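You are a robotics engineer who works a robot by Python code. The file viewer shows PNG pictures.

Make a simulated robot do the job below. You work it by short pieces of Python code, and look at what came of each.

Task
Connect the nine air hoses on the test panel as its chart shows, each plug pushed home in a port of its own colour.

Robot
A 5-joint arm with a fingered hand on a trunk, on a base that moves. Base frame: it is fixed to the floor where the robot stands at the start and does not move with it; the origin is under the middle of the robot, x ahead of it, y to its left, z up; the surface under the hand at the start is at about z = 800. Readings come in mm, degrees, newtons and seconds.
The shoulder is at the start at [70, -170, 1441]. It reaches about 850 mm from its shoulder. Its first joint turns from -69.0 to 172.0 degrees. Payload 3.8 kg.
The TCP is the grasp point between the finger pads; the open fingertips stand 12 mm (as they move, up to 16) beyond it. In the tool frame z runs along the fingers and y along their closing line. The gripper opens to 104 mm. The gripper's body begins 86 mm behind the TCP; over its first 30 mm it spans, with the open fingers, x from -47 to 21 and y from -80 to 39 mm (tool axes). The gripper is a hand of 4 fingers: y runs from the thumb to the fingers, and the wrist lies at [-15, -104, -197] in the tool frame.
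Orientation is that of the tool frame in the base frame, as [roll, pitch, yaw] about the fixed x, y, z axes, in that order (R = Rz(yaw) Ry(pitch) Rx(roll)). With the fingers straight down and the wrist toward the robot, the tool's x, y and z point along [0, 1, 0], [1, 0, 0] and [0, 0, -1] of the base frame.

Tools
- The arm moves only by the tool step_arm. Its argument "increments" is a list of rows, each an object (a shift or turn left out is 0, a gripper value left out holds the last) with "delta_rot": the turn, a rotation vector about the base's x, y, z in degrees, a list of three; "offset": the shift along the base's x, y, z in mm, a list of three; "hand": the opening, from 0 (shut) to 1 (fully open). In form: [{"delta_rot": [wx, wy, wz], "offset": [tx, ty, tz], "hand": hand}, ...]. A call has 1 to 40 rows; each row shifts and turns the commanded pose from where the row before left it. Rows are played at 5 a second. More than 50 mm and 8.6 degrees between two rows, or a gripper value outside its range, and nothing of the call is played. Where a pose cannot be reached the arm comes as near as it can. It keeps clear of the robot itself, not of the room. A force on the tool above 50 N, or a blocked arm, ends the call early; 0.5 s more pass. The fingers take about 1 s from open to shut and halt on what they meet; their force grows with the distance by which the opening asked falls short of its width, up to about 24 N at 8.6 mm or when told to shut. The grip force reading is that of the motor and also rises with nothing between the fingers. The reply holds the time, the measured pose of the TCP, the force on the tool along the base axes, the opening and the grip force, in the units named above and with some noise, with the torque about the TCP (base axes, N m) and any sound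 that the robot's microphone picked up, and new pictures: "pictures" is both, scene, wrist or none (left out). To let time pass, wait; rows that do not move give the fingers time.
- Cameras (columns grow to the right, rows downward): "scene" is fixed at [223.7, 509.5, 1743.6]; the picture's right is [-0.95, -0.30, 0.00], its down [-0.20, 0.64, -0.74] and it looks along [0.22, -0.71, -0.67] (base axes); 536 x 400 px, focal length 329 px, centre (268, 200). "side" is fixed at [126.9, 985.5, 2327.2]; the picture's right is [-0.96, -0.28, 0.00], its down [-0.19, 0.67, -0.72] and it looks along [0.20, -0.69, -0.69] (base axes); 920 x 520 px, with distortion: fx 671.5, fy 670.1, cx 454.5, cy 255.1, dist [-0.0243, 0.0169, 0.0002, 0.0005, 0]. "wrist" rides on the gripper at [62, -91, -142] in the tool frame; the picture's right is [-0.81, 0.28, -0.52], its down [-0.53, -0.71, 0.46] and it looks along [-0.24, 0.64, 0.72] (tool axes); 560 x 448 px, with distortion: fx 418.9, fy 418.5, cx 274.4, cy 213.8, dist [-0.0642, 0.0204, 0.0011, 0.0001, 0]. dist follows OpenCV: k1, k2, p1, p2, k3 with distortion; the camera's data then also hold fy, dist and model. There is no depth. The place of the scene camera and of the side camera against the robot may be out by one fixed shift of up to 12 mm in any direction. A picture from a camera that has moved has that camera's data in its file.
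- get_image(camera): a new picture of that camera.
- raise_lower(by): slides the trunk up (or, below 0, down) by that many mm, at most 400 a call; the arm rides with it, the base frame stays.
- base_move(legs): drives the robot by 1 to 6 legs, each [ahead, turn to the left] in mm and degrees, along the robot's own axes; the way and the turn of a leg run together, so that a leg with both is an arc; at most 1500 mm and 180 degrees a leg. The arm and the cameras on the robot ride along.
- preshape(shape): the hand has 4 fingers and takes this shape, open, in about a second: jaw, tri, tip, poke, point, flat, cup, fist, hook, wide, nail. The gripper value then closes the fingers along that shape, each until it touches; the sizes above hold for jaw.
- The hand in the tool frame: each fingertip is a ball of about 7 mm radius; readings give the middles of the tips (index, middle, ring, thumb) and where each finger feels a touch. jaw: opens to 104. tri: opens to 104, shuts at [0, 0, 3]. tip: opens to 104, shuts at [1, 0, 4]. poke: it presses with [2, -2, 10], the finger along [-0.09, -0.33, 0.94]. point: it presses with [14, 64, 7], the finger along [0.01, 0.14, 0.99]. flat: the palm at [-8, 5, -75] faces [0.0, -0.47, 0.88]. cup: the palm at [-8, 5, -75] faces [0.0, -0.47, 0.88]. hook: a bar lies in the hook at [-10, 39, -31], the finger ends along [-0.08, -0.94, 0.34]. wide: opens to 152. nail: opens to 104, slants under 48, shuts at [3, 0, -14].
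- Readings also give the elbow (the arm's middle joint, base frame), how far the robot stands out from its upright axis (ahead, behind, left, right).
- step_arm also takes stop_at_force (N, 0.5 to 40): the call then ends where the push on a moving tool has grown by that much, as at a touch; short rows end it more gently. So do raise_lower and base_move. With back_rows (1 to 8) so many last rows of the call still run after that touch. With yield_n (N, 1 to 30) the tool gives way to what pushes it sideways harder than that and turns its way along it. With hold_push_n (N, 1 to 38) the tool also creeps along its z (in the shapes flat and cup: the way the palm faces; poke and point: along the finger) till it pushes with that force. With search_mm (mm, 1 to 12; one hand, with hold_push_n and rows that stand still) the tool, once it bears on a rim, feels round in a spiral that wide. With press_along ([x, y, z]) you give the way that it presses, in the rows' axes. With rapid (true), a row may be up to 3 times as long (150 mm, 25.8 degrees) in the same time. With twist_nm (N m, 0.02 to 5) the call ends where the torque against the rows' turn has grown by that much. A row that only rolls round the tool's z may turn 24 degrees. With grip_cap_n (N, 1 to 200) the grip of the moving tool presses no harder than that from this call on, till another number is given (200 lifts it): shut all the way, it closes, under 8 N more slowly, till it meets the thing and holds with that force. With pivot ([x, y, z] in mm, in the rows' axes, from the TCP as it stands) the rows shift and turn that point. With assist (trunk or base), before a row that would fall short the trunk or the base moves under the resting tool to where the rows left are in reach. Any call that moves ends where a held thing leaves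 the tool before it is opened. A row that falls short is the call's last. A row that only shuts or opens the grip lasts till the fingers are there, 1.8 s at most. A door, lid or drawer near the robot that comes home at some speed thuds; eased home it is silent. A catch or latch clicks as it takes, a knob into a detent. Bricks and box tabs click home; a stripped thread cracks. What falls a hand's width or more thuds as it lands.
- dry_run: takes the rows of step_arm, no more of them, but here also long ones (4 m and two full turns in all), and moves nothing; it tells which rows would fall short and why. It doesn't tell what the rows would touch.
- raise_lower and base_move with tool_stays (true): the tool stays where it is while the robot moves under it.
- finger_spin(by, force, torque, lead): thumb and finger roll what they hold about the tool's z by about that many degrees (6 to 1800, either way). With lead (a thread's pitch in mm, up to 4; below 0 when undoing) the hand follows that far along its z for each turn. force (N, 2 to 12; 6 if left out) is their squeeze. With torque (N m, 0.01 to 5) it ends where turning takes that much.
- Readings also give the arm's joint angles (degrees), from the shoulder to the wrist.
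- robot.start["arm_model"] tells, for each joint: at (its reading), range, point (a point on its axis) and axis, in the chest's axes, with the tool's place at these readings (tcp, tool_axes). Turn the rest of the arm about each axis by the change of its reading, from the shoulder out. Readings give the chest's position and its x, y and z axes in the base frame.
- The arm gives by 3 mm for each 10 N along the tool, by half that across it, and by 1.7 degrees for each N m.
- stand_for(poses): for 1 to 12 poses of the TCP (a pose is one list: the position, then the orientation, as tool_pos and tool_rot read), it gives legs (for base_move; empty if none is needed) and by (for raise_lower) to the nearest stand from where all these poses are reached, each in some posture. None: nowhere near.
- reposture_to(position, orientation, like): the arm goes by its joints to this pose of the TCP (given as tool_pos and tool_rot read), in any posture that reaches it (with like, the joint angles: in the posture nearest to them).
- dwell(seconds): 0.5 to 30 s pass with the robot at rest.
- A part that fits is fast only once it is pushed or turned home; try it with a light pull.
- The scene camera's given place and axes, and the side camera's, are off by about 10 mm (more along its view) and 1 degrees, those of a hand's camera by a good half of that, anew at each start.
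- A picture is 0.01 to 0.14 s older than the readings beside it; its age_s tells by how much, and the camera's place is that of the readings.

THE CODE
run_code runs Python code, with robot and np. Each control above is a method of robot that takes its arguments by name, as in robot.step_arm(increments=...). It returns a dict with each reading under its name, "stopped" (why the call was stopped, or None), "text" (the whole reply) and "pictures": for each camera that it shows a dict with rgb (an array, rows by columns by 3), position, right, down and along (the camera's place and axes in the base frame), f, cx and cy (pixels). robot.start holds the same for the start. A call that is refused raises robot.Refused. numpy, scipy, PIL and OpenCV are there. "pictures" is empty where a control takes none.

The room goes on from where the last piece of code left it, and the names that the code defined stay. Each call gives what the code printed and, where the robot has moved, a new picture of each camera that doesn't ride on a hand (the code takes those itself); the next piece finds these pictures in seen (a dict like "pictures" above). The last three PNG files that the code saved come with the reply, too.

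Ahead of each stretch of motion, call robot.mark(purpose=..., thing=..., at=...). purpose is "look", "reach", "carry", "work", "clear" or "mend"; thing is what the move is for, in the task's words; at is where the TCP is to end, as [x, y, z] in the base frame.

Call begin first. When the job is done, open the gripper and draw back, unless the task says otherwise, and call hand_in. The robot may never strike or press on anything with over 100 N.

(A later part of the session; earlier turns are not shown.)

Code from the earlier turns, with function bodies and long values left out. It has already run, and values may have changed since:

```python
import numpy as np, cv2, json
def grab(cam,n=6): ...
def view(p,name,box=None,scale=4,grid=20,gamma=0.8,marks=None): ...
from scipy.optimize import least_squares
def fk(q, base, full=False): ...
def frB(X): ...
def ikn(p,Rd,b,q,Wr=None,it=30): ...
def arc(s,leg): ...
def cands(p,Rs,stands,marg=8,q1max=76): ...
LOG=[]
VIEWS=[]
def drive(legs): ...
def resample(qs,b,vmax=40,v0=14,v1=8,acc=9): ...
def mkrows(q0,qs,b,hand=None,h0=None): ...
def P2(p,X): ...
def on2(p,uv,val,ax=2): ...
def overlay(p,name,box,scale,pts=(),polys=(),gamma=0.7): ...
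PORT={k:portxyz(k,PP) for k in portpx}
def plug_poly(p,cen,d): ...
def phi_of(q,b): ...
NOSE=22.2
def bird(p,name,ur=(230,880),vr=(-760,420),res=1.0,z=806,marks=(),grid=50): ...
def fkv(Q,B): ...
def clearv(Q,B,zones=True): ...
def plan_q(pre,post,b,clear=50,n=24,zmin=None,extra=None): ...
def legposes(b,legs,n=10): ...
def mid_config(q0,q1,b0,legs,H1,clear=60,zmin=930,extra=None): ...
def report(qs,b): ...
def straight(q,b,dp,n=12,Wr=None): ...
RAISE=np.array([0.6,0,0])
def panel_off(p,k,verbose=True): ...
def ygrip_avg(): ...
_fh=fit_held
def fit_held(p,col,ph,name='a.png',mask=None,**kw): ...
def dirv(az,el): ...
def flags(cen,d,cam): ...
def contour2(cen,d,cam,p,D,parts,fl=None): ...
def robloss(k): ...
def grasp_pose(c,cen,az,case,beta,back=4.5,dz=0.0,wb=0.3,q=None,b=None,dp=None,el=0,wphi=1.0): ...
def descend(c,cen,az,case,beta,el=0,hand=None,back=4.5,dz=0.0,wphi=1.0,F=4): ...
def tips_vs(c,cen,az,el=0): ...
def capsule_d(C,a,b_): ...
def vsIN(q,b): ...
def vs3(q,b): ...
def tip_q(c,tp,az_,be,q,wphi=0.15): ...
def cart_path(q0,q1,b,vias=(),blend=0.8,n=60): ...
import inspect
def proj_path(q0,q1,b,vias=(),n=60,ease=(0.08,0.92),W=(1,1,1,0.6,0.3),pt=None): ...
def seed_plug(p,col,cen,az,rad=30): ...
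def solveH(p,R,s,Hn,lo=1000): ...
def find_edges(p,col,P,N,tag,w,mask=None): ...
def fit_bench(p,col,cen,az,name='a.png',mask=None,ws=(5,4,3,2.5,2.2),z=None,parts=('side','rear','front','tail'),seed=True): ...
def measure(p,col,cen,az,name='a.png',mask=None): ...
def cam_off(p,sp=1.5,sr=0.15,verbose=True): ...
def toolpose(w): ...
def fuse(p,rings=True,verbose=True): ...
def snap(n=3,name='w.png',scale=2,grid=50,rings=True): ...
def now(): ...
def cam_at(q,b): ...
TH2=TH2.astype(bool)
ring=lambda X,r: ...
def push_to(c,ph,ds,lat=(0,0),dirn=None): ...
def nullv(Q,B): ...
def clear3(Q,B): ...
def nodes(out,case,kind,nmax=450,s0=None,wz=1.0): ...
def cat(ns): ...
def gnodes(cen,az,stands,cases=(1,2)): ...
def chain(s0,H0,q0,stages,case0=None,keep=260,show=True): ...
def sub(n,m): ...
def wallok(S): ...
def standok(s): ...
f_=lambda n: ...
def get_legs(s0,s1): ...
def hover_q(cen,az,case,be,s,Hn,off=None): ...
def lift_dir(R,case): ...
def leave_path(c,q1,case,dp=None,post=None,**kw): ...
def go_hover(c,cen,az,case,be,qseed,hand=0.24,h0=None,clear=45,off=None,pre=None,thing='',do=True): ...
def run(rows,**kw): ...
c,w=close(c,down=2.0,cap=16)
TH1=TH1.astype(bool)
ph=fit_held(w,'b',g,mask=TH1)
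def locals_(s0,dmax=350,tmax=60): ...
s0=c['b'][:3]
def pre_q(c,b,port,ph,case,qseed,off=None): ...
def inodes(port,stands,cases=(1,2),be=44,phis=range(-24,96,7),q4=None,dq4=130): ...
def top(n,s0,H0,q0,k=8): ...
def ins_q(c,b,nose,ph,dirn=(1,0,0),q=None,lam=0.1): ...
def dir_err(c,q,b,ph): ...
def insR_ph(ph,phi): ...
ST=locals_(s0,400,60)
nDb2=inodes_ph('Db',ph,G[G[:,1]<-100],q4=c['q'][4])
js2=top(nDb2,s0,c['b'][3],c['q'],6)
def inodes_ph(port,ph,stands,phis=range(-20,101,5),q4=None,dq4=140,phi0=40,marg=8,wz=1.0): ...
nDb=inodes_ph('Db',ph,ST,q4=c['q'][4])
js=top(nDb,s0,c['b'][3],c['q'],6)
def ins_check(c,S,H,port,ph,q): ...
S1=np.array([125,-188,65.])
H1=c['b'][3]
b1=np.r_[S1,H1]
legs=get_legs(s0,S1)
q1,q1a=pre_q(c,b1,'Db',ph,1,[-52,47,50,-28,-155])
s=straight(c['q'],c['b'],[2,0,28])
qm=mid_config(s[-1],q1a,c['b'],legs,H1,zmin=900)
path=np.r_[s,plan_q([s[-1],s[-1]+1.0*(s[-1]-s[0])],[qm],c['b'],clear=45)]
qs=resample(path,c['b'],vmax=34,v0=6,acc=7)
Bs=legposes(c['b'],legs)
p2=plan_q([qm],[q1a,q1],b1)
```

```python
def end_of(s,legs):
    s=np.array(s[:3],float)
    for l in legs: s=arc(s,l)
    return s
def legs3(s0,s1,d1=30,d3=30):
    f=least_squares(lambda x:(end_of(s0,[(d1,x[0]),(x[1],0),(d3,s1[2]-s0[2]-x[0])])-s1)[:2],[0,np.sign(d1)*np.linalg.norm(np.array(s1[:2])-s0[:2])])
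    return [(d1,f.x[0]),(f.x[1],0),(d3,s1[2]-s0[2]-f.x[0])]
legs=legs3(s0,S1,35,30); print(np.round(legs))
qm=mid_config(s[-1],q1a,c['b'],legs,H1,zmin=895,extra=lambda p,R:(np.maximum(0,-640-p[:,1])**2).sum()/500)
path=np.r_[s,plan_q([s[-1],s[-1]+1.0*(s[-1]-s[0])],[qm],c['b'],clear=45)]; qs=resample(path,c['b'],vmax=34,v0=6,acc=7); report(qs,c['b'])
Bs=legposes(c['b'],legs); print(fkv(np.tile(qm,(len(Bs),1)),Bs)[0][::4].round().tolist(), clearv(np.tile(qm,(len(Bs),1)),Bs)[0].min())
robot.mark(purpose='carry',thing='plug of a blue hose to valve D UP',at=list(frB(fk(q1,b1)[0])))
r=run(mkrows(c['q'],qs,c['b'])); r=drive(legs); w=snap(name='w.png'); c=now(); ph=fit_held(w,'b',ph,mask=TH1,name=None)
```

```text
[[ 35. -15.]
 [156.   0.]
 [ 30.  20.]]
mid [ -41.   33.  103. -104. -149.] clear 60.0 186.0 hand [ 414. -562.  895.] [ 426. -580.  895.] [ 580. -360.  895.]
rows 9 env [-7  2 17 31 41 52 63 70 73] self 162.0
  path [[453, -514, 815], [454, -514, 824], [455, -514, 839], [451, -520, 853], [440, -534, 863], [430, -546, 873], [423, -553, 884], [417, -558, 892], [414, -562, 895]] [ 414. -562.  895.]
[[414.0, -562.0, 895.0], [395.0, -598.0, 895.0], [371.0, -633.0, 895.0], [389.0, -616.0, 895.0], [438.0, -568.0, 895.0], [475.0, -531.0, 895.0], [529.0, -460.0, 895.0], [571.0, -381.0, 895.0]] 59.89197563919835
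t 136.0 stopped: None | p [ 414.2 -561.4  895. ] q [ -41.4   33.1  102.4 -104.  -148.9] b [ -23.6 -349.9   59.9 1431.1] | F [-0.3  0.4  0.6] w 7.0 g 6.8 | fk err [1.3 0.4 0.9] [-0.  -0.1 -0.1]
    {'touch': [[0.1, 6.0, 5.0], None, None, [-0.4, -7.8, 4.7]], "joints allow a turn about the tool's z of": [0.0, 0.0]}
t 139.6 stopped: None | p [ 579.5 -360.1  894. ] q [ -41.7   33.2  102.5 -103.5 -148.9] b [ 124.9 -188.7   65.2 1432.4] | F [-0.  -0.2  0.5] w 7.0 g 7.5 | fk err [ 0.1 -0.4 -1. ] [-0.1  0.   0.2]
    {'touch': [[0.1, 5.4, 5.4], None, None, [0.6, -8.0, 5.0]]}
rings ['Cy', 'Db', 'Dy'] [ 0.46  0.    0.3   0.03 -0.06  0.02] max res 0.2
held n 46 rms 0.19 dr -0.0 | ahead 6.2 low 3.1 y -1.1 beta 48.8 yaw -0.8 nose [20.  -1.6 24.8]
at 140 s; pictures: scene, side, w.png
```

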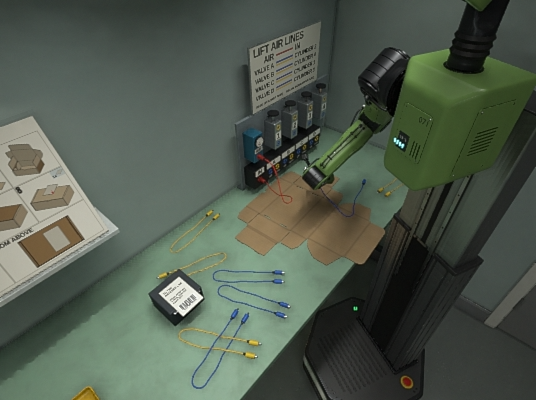

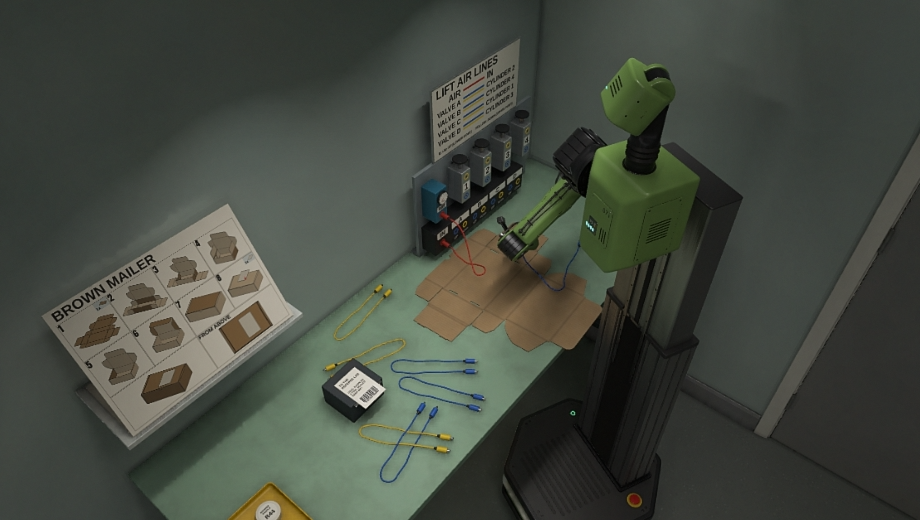

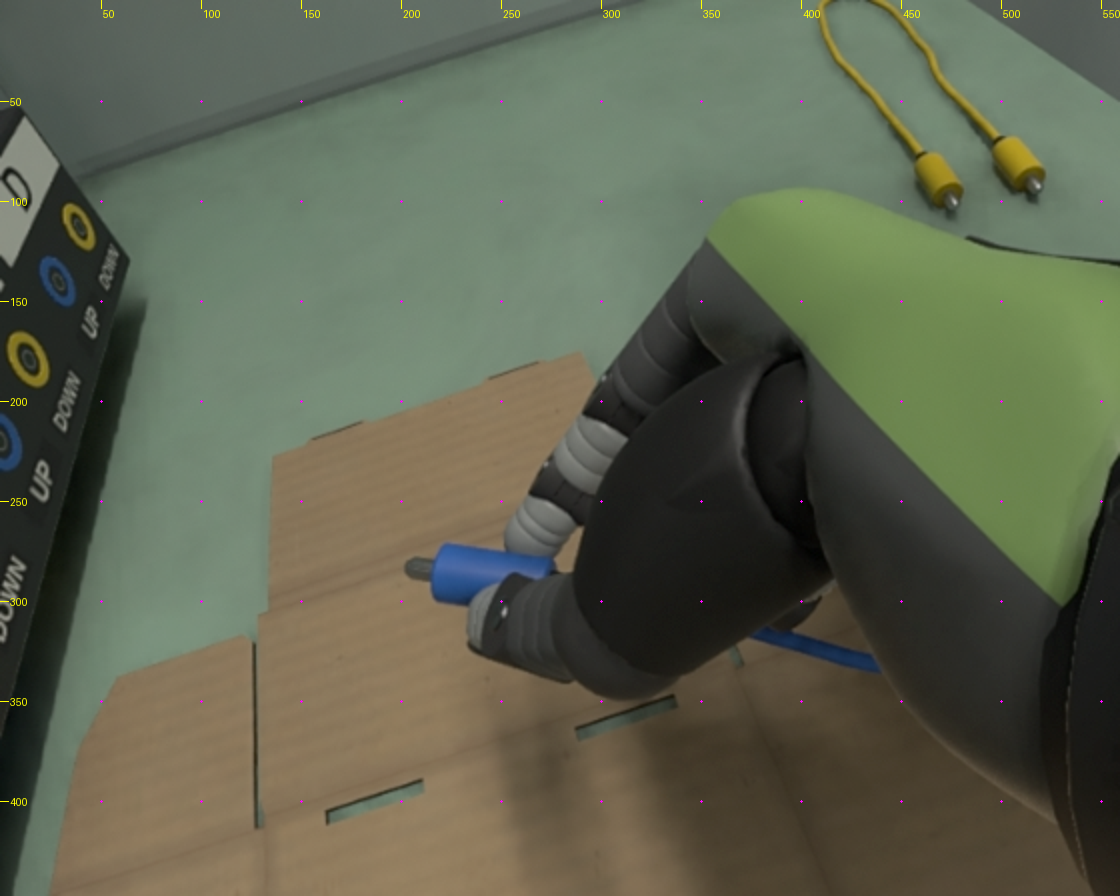

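```python
def carry_path(c,port,ph,qseed,off,pre=None,clear=40,back=(-35,0,8)):
    b=c['b']; q0,e=ins_q(c,b,PORT[port],ph,q=qseed); q1,e=ins_q(c,b,PORT[port]+off,ph,q=q0); q1a,e2=ins_q(c,b,PORT[port]+off+np.array(back),ph,q=q1,lam=0.3); q2,e3=ins_q(c,b,PORT[port]+[18,0,0],ph,q=q0)
    print('pre',q1.round(),'phi',phi_of(q1,b),'err',round(e,2),round(e2,2),round(e3,2),'dir',dir_err(c,q1,b,ph),'end',q2.round(),'clear',[float(x[0].round()) for x in clear3(q2,b)])
    path=plan_q([c['q']],[q1a,q1],b,clear=clear) if pre is None else np.r_[pre,plan_q([pre[-1],2*pre[-1]-pre[0]],[q1a,q1],b,clear=clear)]
    qs=resample(path,b,vmax=36,v0=10 if pre is None else 6,v1=4,acc=7); report(qs,b)
    p,R,_=fkv(qs,b); n=p+c['dp']+R@ph[0]; print('  nose',(n-PORT[port])[-7:].round().astype(int).tolist()); return mkrows(c['q'],qs,b)
def look(port,col,ph,n=6,box=(165,235,305,345)):
    case=1 if ph[1][0]>0 else 2; w=snap(n=n,name=None); c=now(); ph=fit_held(w,col,ph,mask=TH1 if case==1 else TH2,name=None); TG=PORT[port]+panel_off(w,port,verbose=False)
    nose=c['pt']+c['Rt']@ph[0]; ax=c['Rt']@ph[1]; print('TG',(TG-PORT[port]).round(1),'nose-port',(nose-TG).round(1),'dir',np.degrees(ax[1:]).round(1),'rear',(nose-35.2*ax-TG).round(1))
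    a=np.linspace(0,2*np.pi,40); ring=lambda X,r:X+r*np.c_[0*a,np.cos(a),np.sin(a)]
    if case==2: box=(200,235,320,365)
    overlay(w,'a.png',box,6,pts=list(P2(w,ring(TG-RAISE,11.6)))+list(P2(w,ring(TG,3.2)))+[P2(w,nose)],polys=[plug_poly(w,nose-NOSE*ax,ax)])
    return c,w,ph,TG
rows=carry_path(c,'Db',ph,[-54,47,52,-29,-153],np.array([-7,0,0.]))
r=run(rows); c,w,ph,TG=look('Db','b',ph)
```

```text
pre [ -55.   47.   55.  -34. -156.] phi 4.7 err 1.29 0.37 0.01 dir [-0.9 -1.3] end [ -50.   47.   47.  -27. -158.] clear [18.0, 220.0, 132.0, 250.0]
rows 14 env [63 67 61 56 51 47 45 45 47 42 34 26 20 17] self 189.0
  path [[584, -367, 892], [604, -398, 883], [639, -447, 872], [670, -498, 867], [694, -547, 869], [713, -581, 876], [727, -594, 878]] [ 729. -594.  878.]
  nose [[-54, 67, -9], [-43, 45, -7], [-33, 26, -4], [-24, 12, -1], [-16, 4, 1], [-10, 0, 1], [-8, 0, 1]]
t 142.6 stopped: None | p [ 729.6 -593.9  876.7] q [ -55.4   47.4   55.   -33.3 -155.8] b [ 125.3 -187.4   65.2 1431.8] | F [-0.6 -0.3 -0.4] w 7.1 g 7.0 | fk err [-0.3  0.3 -1.2] [ 0.2  0.  -0.1]
    {'touch': [[0.9, 5.4, 5.3], None, None, [1.1, -7.6, 4.4]], "joints allow a turn about the tool's z of": [0.0, 0.0]}
rings ['Cy', 'Db', 'Dy'] [ 1.63  0.05 -0.42  0.06 -0.04  0.  ] max res 0.1
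held n 42 rms 0.29 dr 0.0 | ahead 6.9 low 4.5 y -1.1 beta 49.5 yaw 2.6 nose [19.9  0.2 26.1]
TG [-0.  -0.2  0.1] nose-port [-5.2 -0.6 -2. ] dir [-4.4 -1. ] rear [-40.3   2.1  -1.4]
at 143 s; pictures: scene, side, a.png
```

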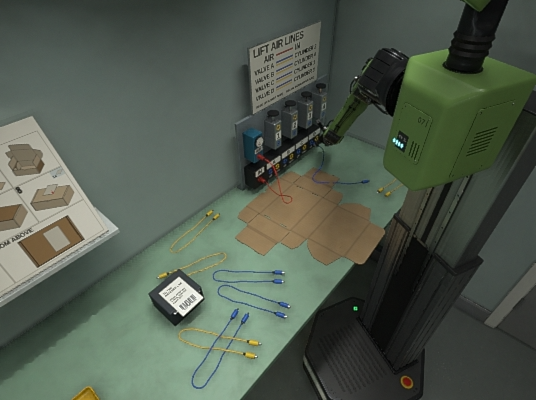

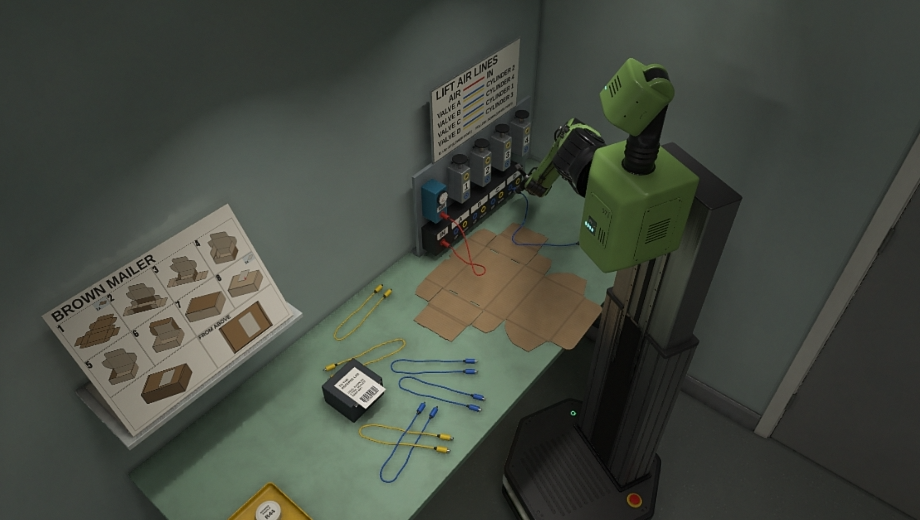

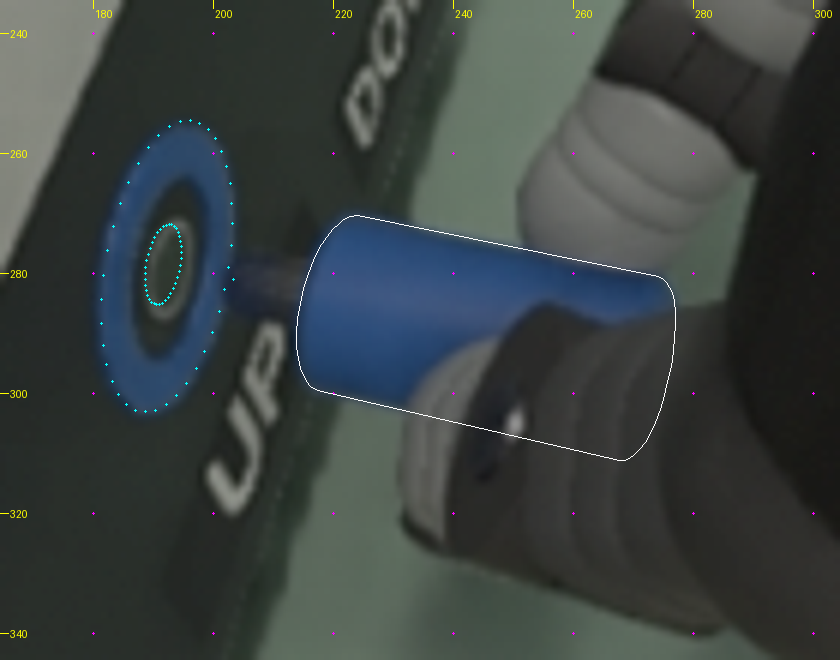

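```python
def enter(c,ph,TG,to=8.5,F=2.5,cap=8,frac=0.5,bias=(0,0)):
    n0=c['pt']+c['Rt']@ph[0]; a0=c['Rt']@ph[1]; dirn=a0*(1-frac)+np.array([1,0,0])*frac; d0=n0[0]-TG[0]; T=TG+[0,*bias]
    ds=[d0+(-2.5-d0)*0.5,-2.5] if d0<-2.5 else [d0]
    ds+=list(np.arange(ds[-1]+1.6,to+0.8,1.6)); q=c['q']; qs=[]; k=2 if d0<-2.5 else 1
    for i,d in enumerate(ds):
        t=min(1,(i+1)/k); p=n0*(1-t)+T*t; p[0]=T[0]+d; q,e=ins_q(c,c['b'],p,ph,a0*(1-t)+dirn*t,q,lam=0.3); qs.append(q)
    print('end q',q.round(),'dir',dir_err(c,q,c['b'],ph))
    return run(mkrows(c['q'],qs,c['b']),stop_at_force=F,grip_cap_n=cap)
robot.mark(purpose='work',thing='blue plug into valve D UP',at=list(frB(c['pt']+[14,0,2])))
r=enter(c,ph,TG); c,w,ph,TG=look('Db','b',ph)
```

```text
end q [ -54.   48.   52.  -30. -158.] dir [-2.7 -1.2]
t 144.6 stopped: stopped in row 7: the force on the tool changed by as much as was asked; the commanded pose now lies on the row's line, as far along as the tool got | p [ 736.4 -595.6  880.1] q [ -55.1   47.9   53.8  -31.9 -157. ] b [ 124.8 -188.6   65.2 1432.1] | F [-0.7  0.1  0.4] w 7.8 g 4.4 | fk err [-0.1  0.1 -0.4] [ 0.  -0.2 -0.1]
    {'touch': [[0.0, 4.8, 4.5], None, None, [-0.2, -7.7, 5.5]], "joints allow a turn about the tool's z of": [0.0, 0.0], 'stopped in row 7': "the force on the tool changed by as much as was asked; the commanded pose now lies on the row's line, as far along as the tool got"}
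rings ['Cy', 'Dy', '3b'] [ 2.25  1.17 -1.12  0.   -0.   -0.05] max res 0.1
held n 39 rms 0.27 dr 0.1 | ahead 6.1 low 4.5 y -1.1 beta 49.8 yaw 1.6 nose [19.4 -0.3 25.4]
TG [ 0.1 -0.1 -0.1] nose-port [ 0.5 -0.2  0.6] dir [-2.2 -0.9] rear [-34.6   1.1   1.2]
at 145 s; pictures: scene, side, a.png
```

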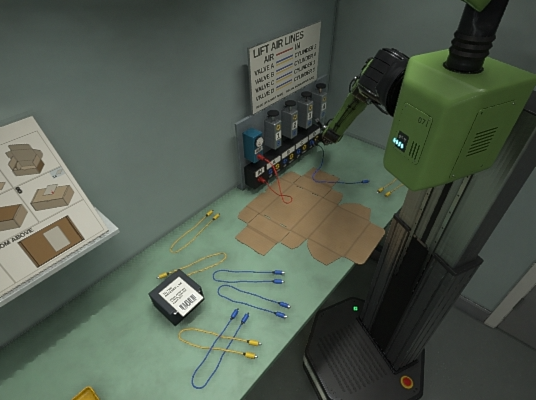

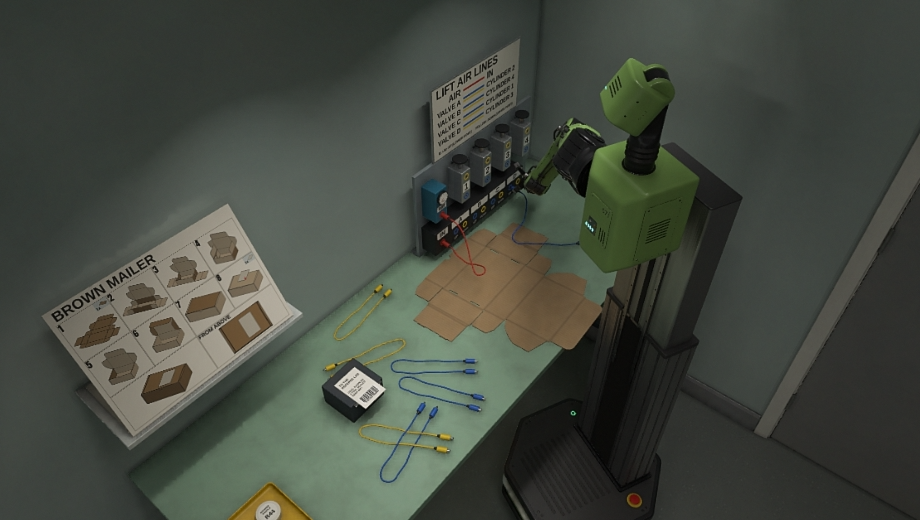

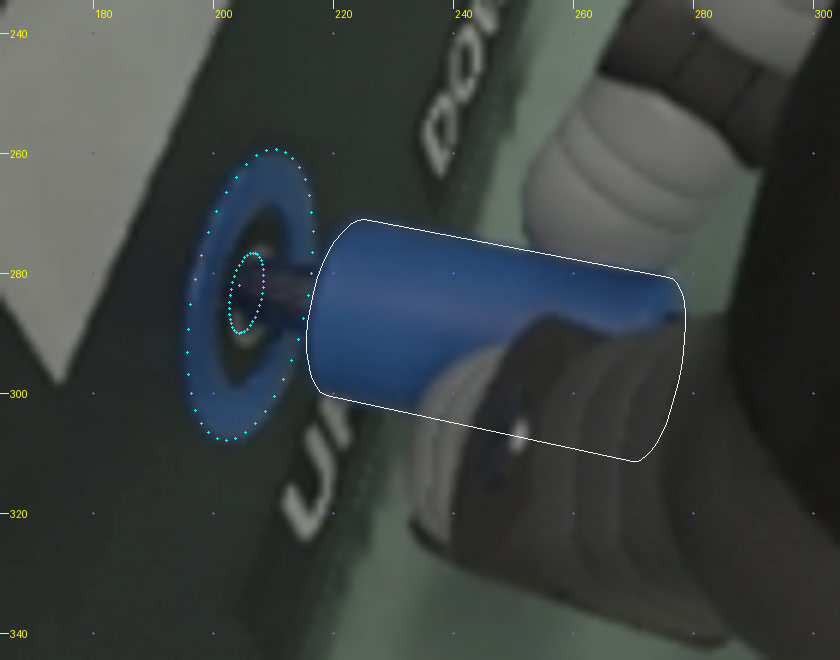

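```python
w=snap(n=16,name=None)
f=w['rgb'].astype(float); lo=f[265:300,192:222].min(); 
view(np.clip((f-lo*0.8)*2.6,0,255),'a.png',(188,262,232,306),18,grid=5,gamma=0.8)
f=VIEWS[-3]['rgb'].astype(float); view(np.clip((f-lo*0.8)*2.6,0,255),'b.png',(178,258,222,302),18,grid=5,gamma=0.8)
print(RAISE,[ (r_['fingertips'][0],r_['fingertips'][3]) for r_ in LOG[-5:]])
```

```text
rings ['Cy', 'Dy', '3b'] [ 2.25  1.17 -1.12  0.   -0.   -0.05] max res 0.1
[0.6 0.  0. ] [([1.7, 9.7, 3.9], [1.4, -13.1, 3.2]), ([1.1, 9.2, 3.7], [1.6, -13.1, 2.9]), ([1.1, 9.2, 3.7], [1.6, -13.1, 2.9]), ([0.9, 8.9, 4.1], [2.4, -13.1, 3.0]), ([1.9, 10.0, 4.1], [1.1, -12.8, 3.0])]
at 145 s; pictures: a.png, b.png
```

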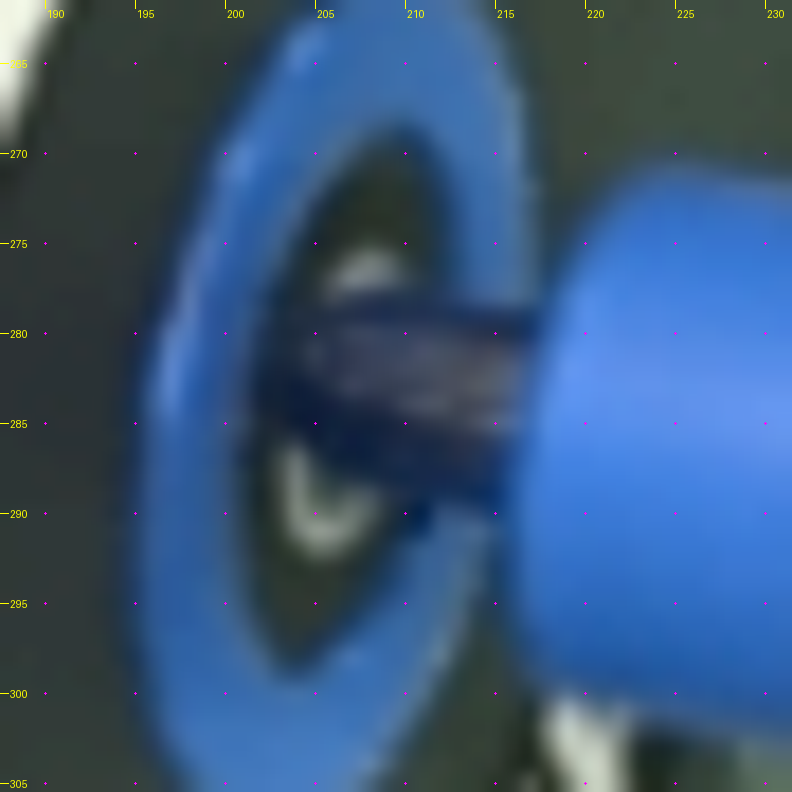

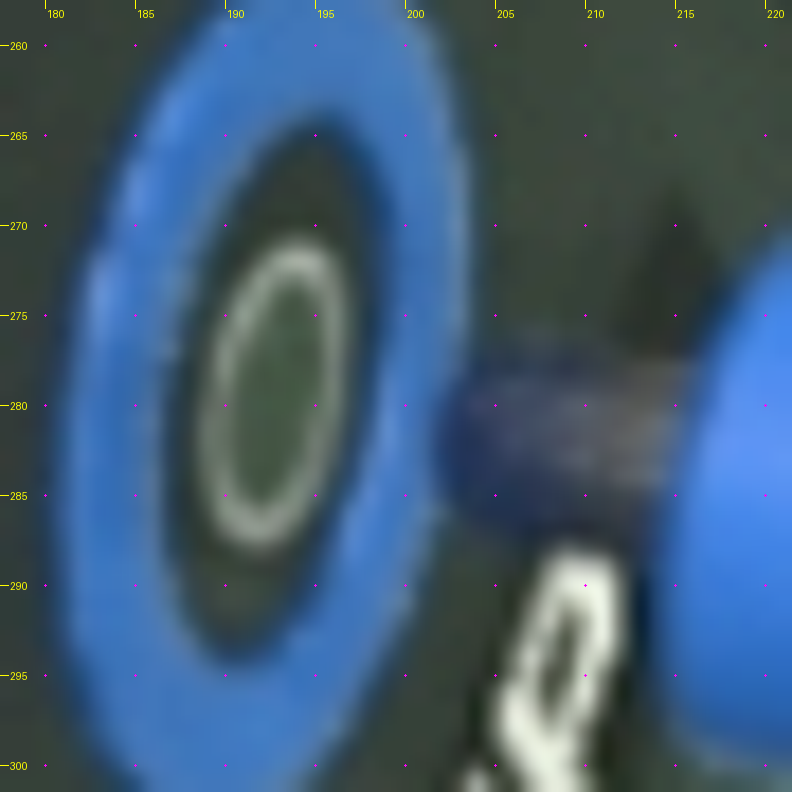

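```python
src=inspect.getsource(_fh).replace("def fit_held(","def _fh(").replace("    if case==1: sa=(6,1.2)\n",""); exec(src); FH_SRC=src
ph_g=(np.array([20.7,-2.6,24.1]),np.array([np.sin(np.radians(48.5)),-0.035,np.cos(np.radians(48.5))])); ph_g=(ph_g[0],ph_g[1]/np.linalg.norm(ph_g[1]))
c=now()
for p in(VIEWS[-5],VIEWS[-4],VIEWS[-3],w):
    print(p['r']['time_s'])
    for sa in((6,1.2),(1.2,8),(10,10)):
        x=_fh(p,'b',ph_g,name=None,mask=TH1,sa=sa,ygrip=-1.2)
        if p is w: print('    nose-port',(c['pt']+c['Rt']@x[0]-TG).round(1))
print((on2(w,[203.7,282],TG[0]-0.4,0)-TG).round(1),(on2(w,[206.5,283.8],TG[0]-0.4,0)-TG).round(1))
```

```text
133.8
held n 45 rms 0.28 dr -0.1 | ahead 6.5 low 2.1 y -1.2 beta 48.6 yaw -2.8 nose [20.7 -2.6 24.2]
held n 45 rms 0.3 dr -0.1 | ahead 6.5 low 2.1 y -1.2 beta 48.1 yaw -2.4 nose [20.6 -2.4 24.3]
held n 46 rms 0.3 dr -0.1 | ahead 6.4 low 2.0 y -1.2 beta 50.0 yaw -3.9 nose [21.1 -3.1 23.6]
139.6
held n 46 rms 0.19 dr -0.0 | ahead 6.2 low 3.0 y -1.2 beta 48.7 yaw -0.7 nose [20.  -1.6 24.6]
held n 46 rms 0.18 dr -0.1 | ahead 6.0 low 3.0 y -1.2 beta 50.4 yaw -1.8 nose [20.5 -2.1 23.9]
held n 46 rms 0.18 dr -0.0 | ahead 6.1 low 3.0 y -1.2 beta 50.0 yaw -1.5 nose [20.4 -2.  24.1]
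142.6
held n 42 rms 0.29 dr 0.0 | ahead 6.9 low 4.3 y -1.2 beta 49.2 yaw 2.7 nose [19.9  0.1 26. ]
held n 42 rms 0.28 dr -0.1 | ahead 6.2 low 4.3 y -1.2 beta 56.3 yaw -1.5 nose [21.9 -2.  23. ]
held n 42 rms 0.28 dr -0.0 | ahead 6.4 low 4.4 y -1.2 beta 54.7 yaw -0.3 nose [21.5 -1.4 23.8]
144.6
held n 39 rms 0.27 dr 0.1 | ahead 6.1 low 4.3 y -1.2 beta 49.0 yaw 2.0 nose [19.2 -0.3 25.5]
    nose-port [ 0.4 -0.3  0.5]
held n 38 rms 0.23 dr -0.0 | ahead 5.5 low 4.2 y -1.2 beta 54.4 yaw -1.6 nose [20.8 -2.  23.2]
    nose-port [0.2 1.2 3.3]
held n 38 rms 0.22 dr 0.0 | ahead 5.7 low 4.3 y -1.2 beta 52.5 yaw -0.1 nose [20.2 -1.3 24.1]
    nose-port [0.3 0.6 2.3]
[-0.4  1.2  3.3] [-0.4  0.  -0.2]
at 145 s; pictures: none, as the robot has not moved
```

```python
def fit_held(p,col,ph,name='a.png',mask=None,**kw):
    kw.setdefault('ygrip',ygrip_avg())
    if ph[1][0]>0:
        d=ph[1].copy(); cen=ph[0]-NOSE*d; d[1]=np.sin(np.radians(-1.5)); d/=np.linalg.norm(d); ph=(cen+NOSE*d,d); kw.setdefault('sa',(1.5,8))
    return _fh(p,col,ph,name=name,mask=mask,**kw)
ph=fit_held(w,'b',ph,name=None,mask=TH1); print((c['pt']+c['Rt']@ph[0]-TG).round(1),np.degrees((c['Rt']@ph[1])[1:]).round(1))
def enter(c,ph,TG,to=8.5,F=2.5,cap=8,frac=0.5,bias=(0,0)):
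    n0=c['pt']+c['Rt']@ph[0]; a0=c['Rt']@ph[1]; dirn=a0*(1-frac)+np.array([1,0,0])*frac; d0=n0[0]-TG[0]; T=TG+[0,*bias]
    if d0<-2.5: ds=[d0+(-2.5-d0)*0.5,-2.5]; ts=[0.6,1]
    else: ds=[-2,-2]; ts=[0.3,1]
    ds+=list(np.arange(ds[-1]+1.6,to+0.8,1.6)); ts+=[1]*20; q=c['q']; qs=[]
    for d,t in zip(ds,ts):
        p=n0*(1-t)+T*t; p[0]=T[0]+d; q,e=ins_q(c,c['b'],p,ph,a0*(1-t)+dirn*t,q,lam=0.3); qs.append(q)
    print('end q',q.round(),'dir',dir_err(c,q,c['b'],ph))
    return run(mkrows(c['q'],qs,c['b']),stop_at_force=F,grip_cap_n=cap)
r=enter(c,ph,TG,frac=0.6,F=3); c,w,ph,TG=look('Db','b',ph)
```

```text
held n 37 rms 0.23 dr 0.0 | ahead 5.7 low 4.5 y -1.1 beta 53.7 yaw -1.0 nose [20.5 -1.5 23.8]
[0.4 0.8 2.7] [0.1 3.2]
end q [ -48.   47.   51.  -43. -168.] dir [0.3 1.6]
t 146.6 stopped: stopped in row 8: the force on the tool changed by as much as was asked; the commanded pose now lies on the row's line, as far along as the tool got | p [ 739.6 -595.3  877.5] q [ -52.1   47.2   52.7  -36.9 -163. ] b [ 124.9 -188.7   65.2 1432.1] | F [-2.4  1.2 -0.4] w 5.8 g 7.0 | fk err [ 0.5  0.3 -0.7] [ 0.  0. -0.]
    {'touch': [[-0.5, 4.5, 5.1], None, None, [0.0, -7.9, 5.3]], "joints allow a turn about the tool's z of": [0.0, 0.0], 'stopped in row 8': "the force on the tool changed by as much as was asked; the commanded pose now lies on the row's line, as far along as the tool got"}
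rings ['Dy', '3b'] [ 1.17  0.78 -0.77 -0.04 -0.    0.05] max res 0.1
held n 33 rms 0.38 dr -0.0 | ahead 5.1 low 5.8 y -1.1 beta 57.3 yaw -0.5 nose [20.5 -1.3 23.3]
TG [-0.1  0.1  0.1] nose-port [ 2.6  0.  -0. ] dir [0.7 5.6] rear [-32.5  -0.4  -3.4]
at 147 s; pictures: scene, side, a.png
```

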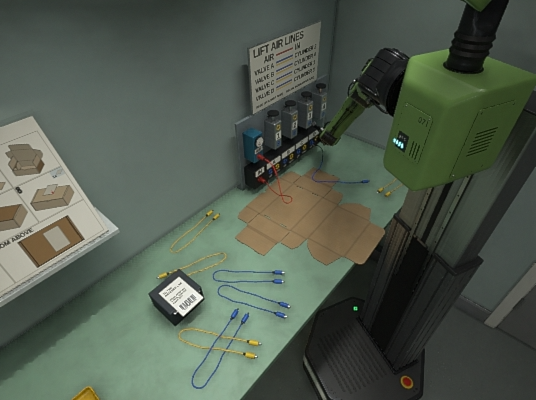

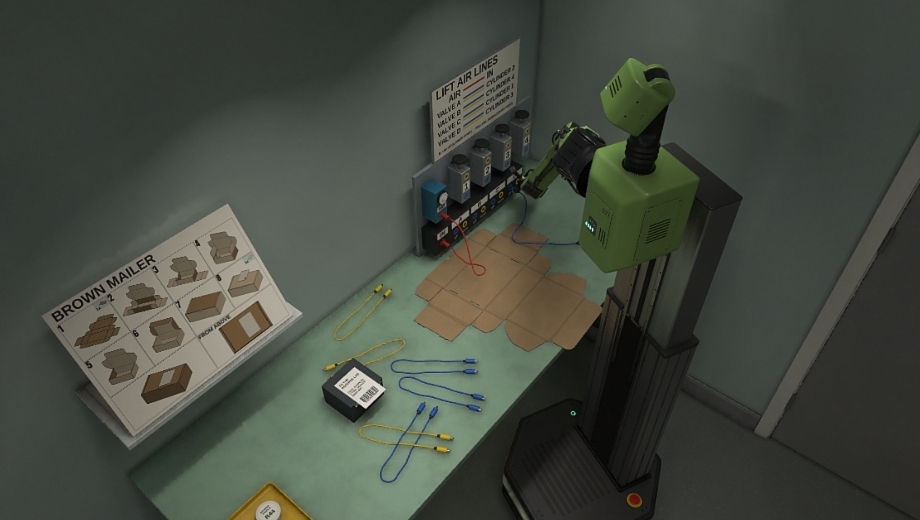

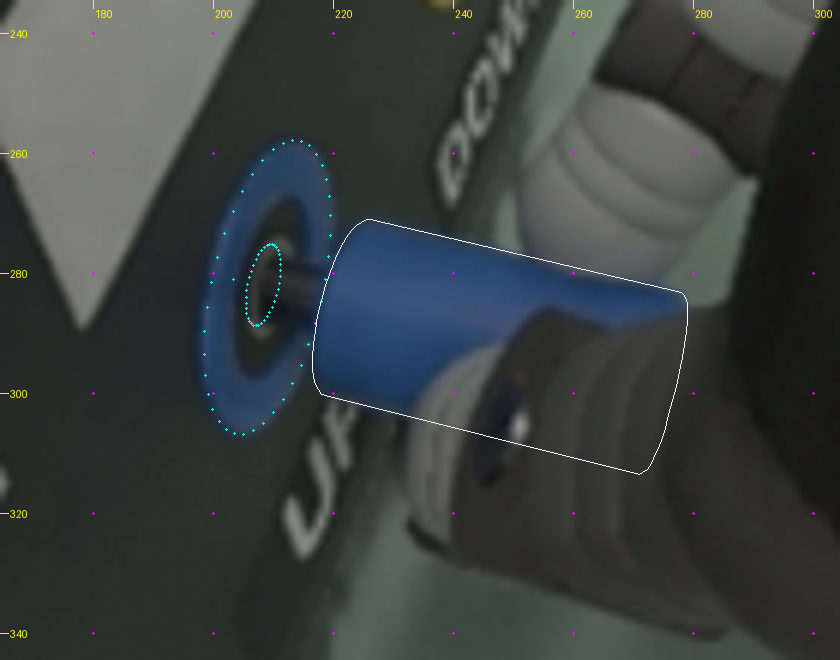

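```python
def shift_rows(c,offs):
    p,R=fk(c['q'],c['b']); q=c['q']; qs=[]
    for o in offs: q=ikn(p+np.array(o,float),R,c['b'],q)[0]; qs.append(q)
    return mkrows(c['q'],qs,c['b'])
r=run(shift_rows(c,[(0,0.2,2.2),(1.5,0.3,3.4),(3.5,0.3,3.7),(5.5,0.3,3.9),(7,0.3,4.0)]),stop_at_force=3.5,grip_cap_n=6); c,w,ph,TG=look('Db','b',ph)
```

```text
t 148.2 stopped: stopped in row 5: the held thing left the tool; the commanded pose is now the measured one | p [ 745.7 -594.6  881. ] q [ -52.1   47.7   52.4  -36.6 -162.9] b [ 125.2 -188.6   65.2 1432.1] | F [-0.4 -1.4 -0.7] w 0.3 g 4.9 | fk err [ 0.5  0.6 -0.6] [ 0.   0.1 -0. ]
    {"joints allow a turn about the tool's z of": [0.0, 0.0], 'stopped in row 5': 'the held thing left the tool; the commanded pose is now the measured one'}
rings ['Cy', 'Dy', '3b'] [ 2.09  0.59 -1.17 -0.01 -0.04 -0.02] max res 0.1
held n 20 rms 0.16 dr 0.1 | ahead 6.2 low 5.5 y -1.0 beta 62.3 yaw -1.4 nose [23.3 -1.7 21.7]
TG [ 0. -0. -0.] nose-port [10.3  1.2  6.8] dir [ 1.9 10.9] rear [-24.3   0.1   0. ]
at 148 s; pictures: scene, side, a.png
```

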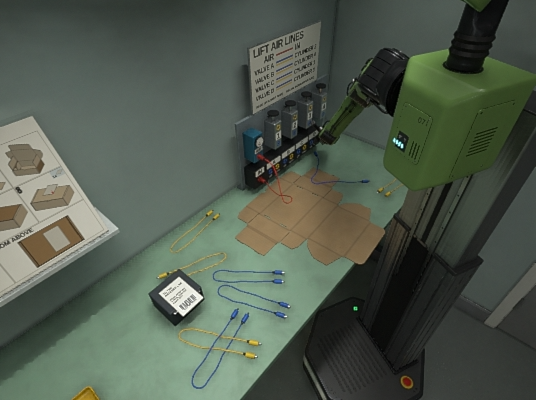

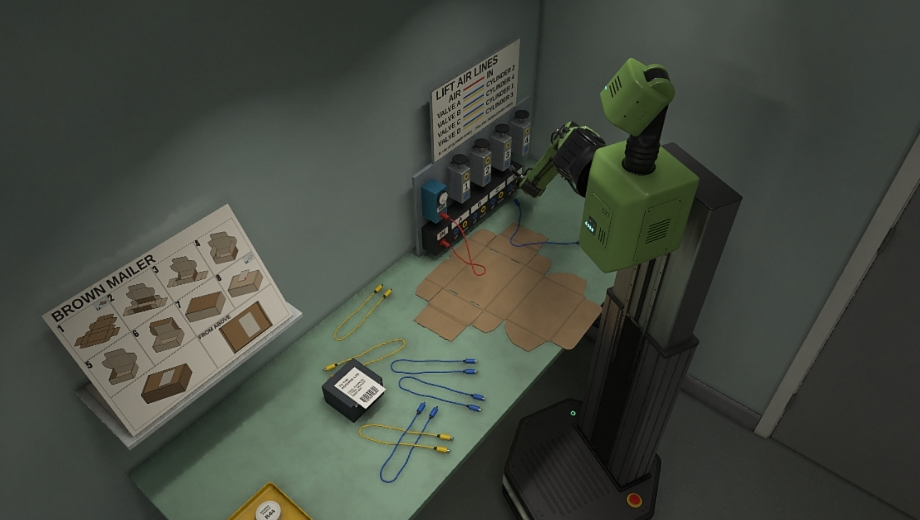

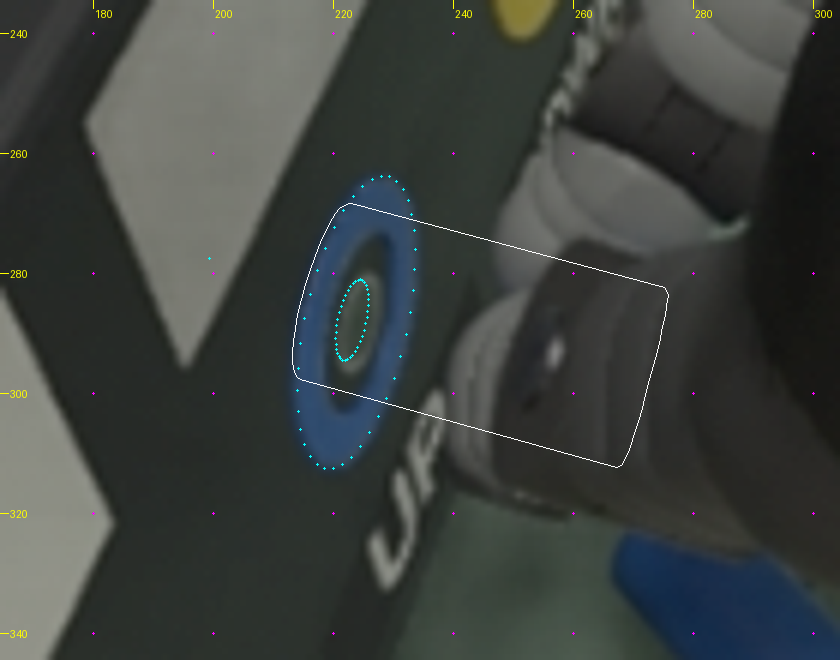

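```python
view(w,'w.png',None,2,grid=50); sd=grab('side',6); bird(sd,'b.png',ur=(280,860),vr=(-800,-200),res=0.7)
print(robot.start['text'][:1500] if 'text' in robot.start else robot.start.keys())
```

```text
time_s: 0.0
tool_pos: [348.5, -488.0, 981.0]
tool_rot: [180.0, 0.0, 90.0]
ft_force: [0.6, 0.7, -0.2]
ft_torque: [0.02, 0.01, 0.01]
gripper_width: 103.4
grasp_force: 0.0
shape: jaw
fingertips: [[6.2, 58.2, 3.6], [-10.5, 58.3, 4.3], [-27.6, 58.4, 0.2], [-0.6, -59.0, 1.6]]
joint angles: [-53.0, 86.6, 0.0, 97.4, 0.0, -7.4, 86.6]
elbow: [68.2, -505.6, 1404.2]
trunk travel left (down, up): [-894.0, 46.0]
robot x, y, heading: [2.2, -3.1, 0.1]
stands out: [424.0, 272.0, 309.0, 575.0]
chest position: [0.6, 0.3, 1441.5]
chest axes: [[1.0, 0.0, 0.0], [0.0, 1.0, 0.0003], [0.0, -0.0003, 1.0]]
at 148 s; pictures: w.png, b.png
```

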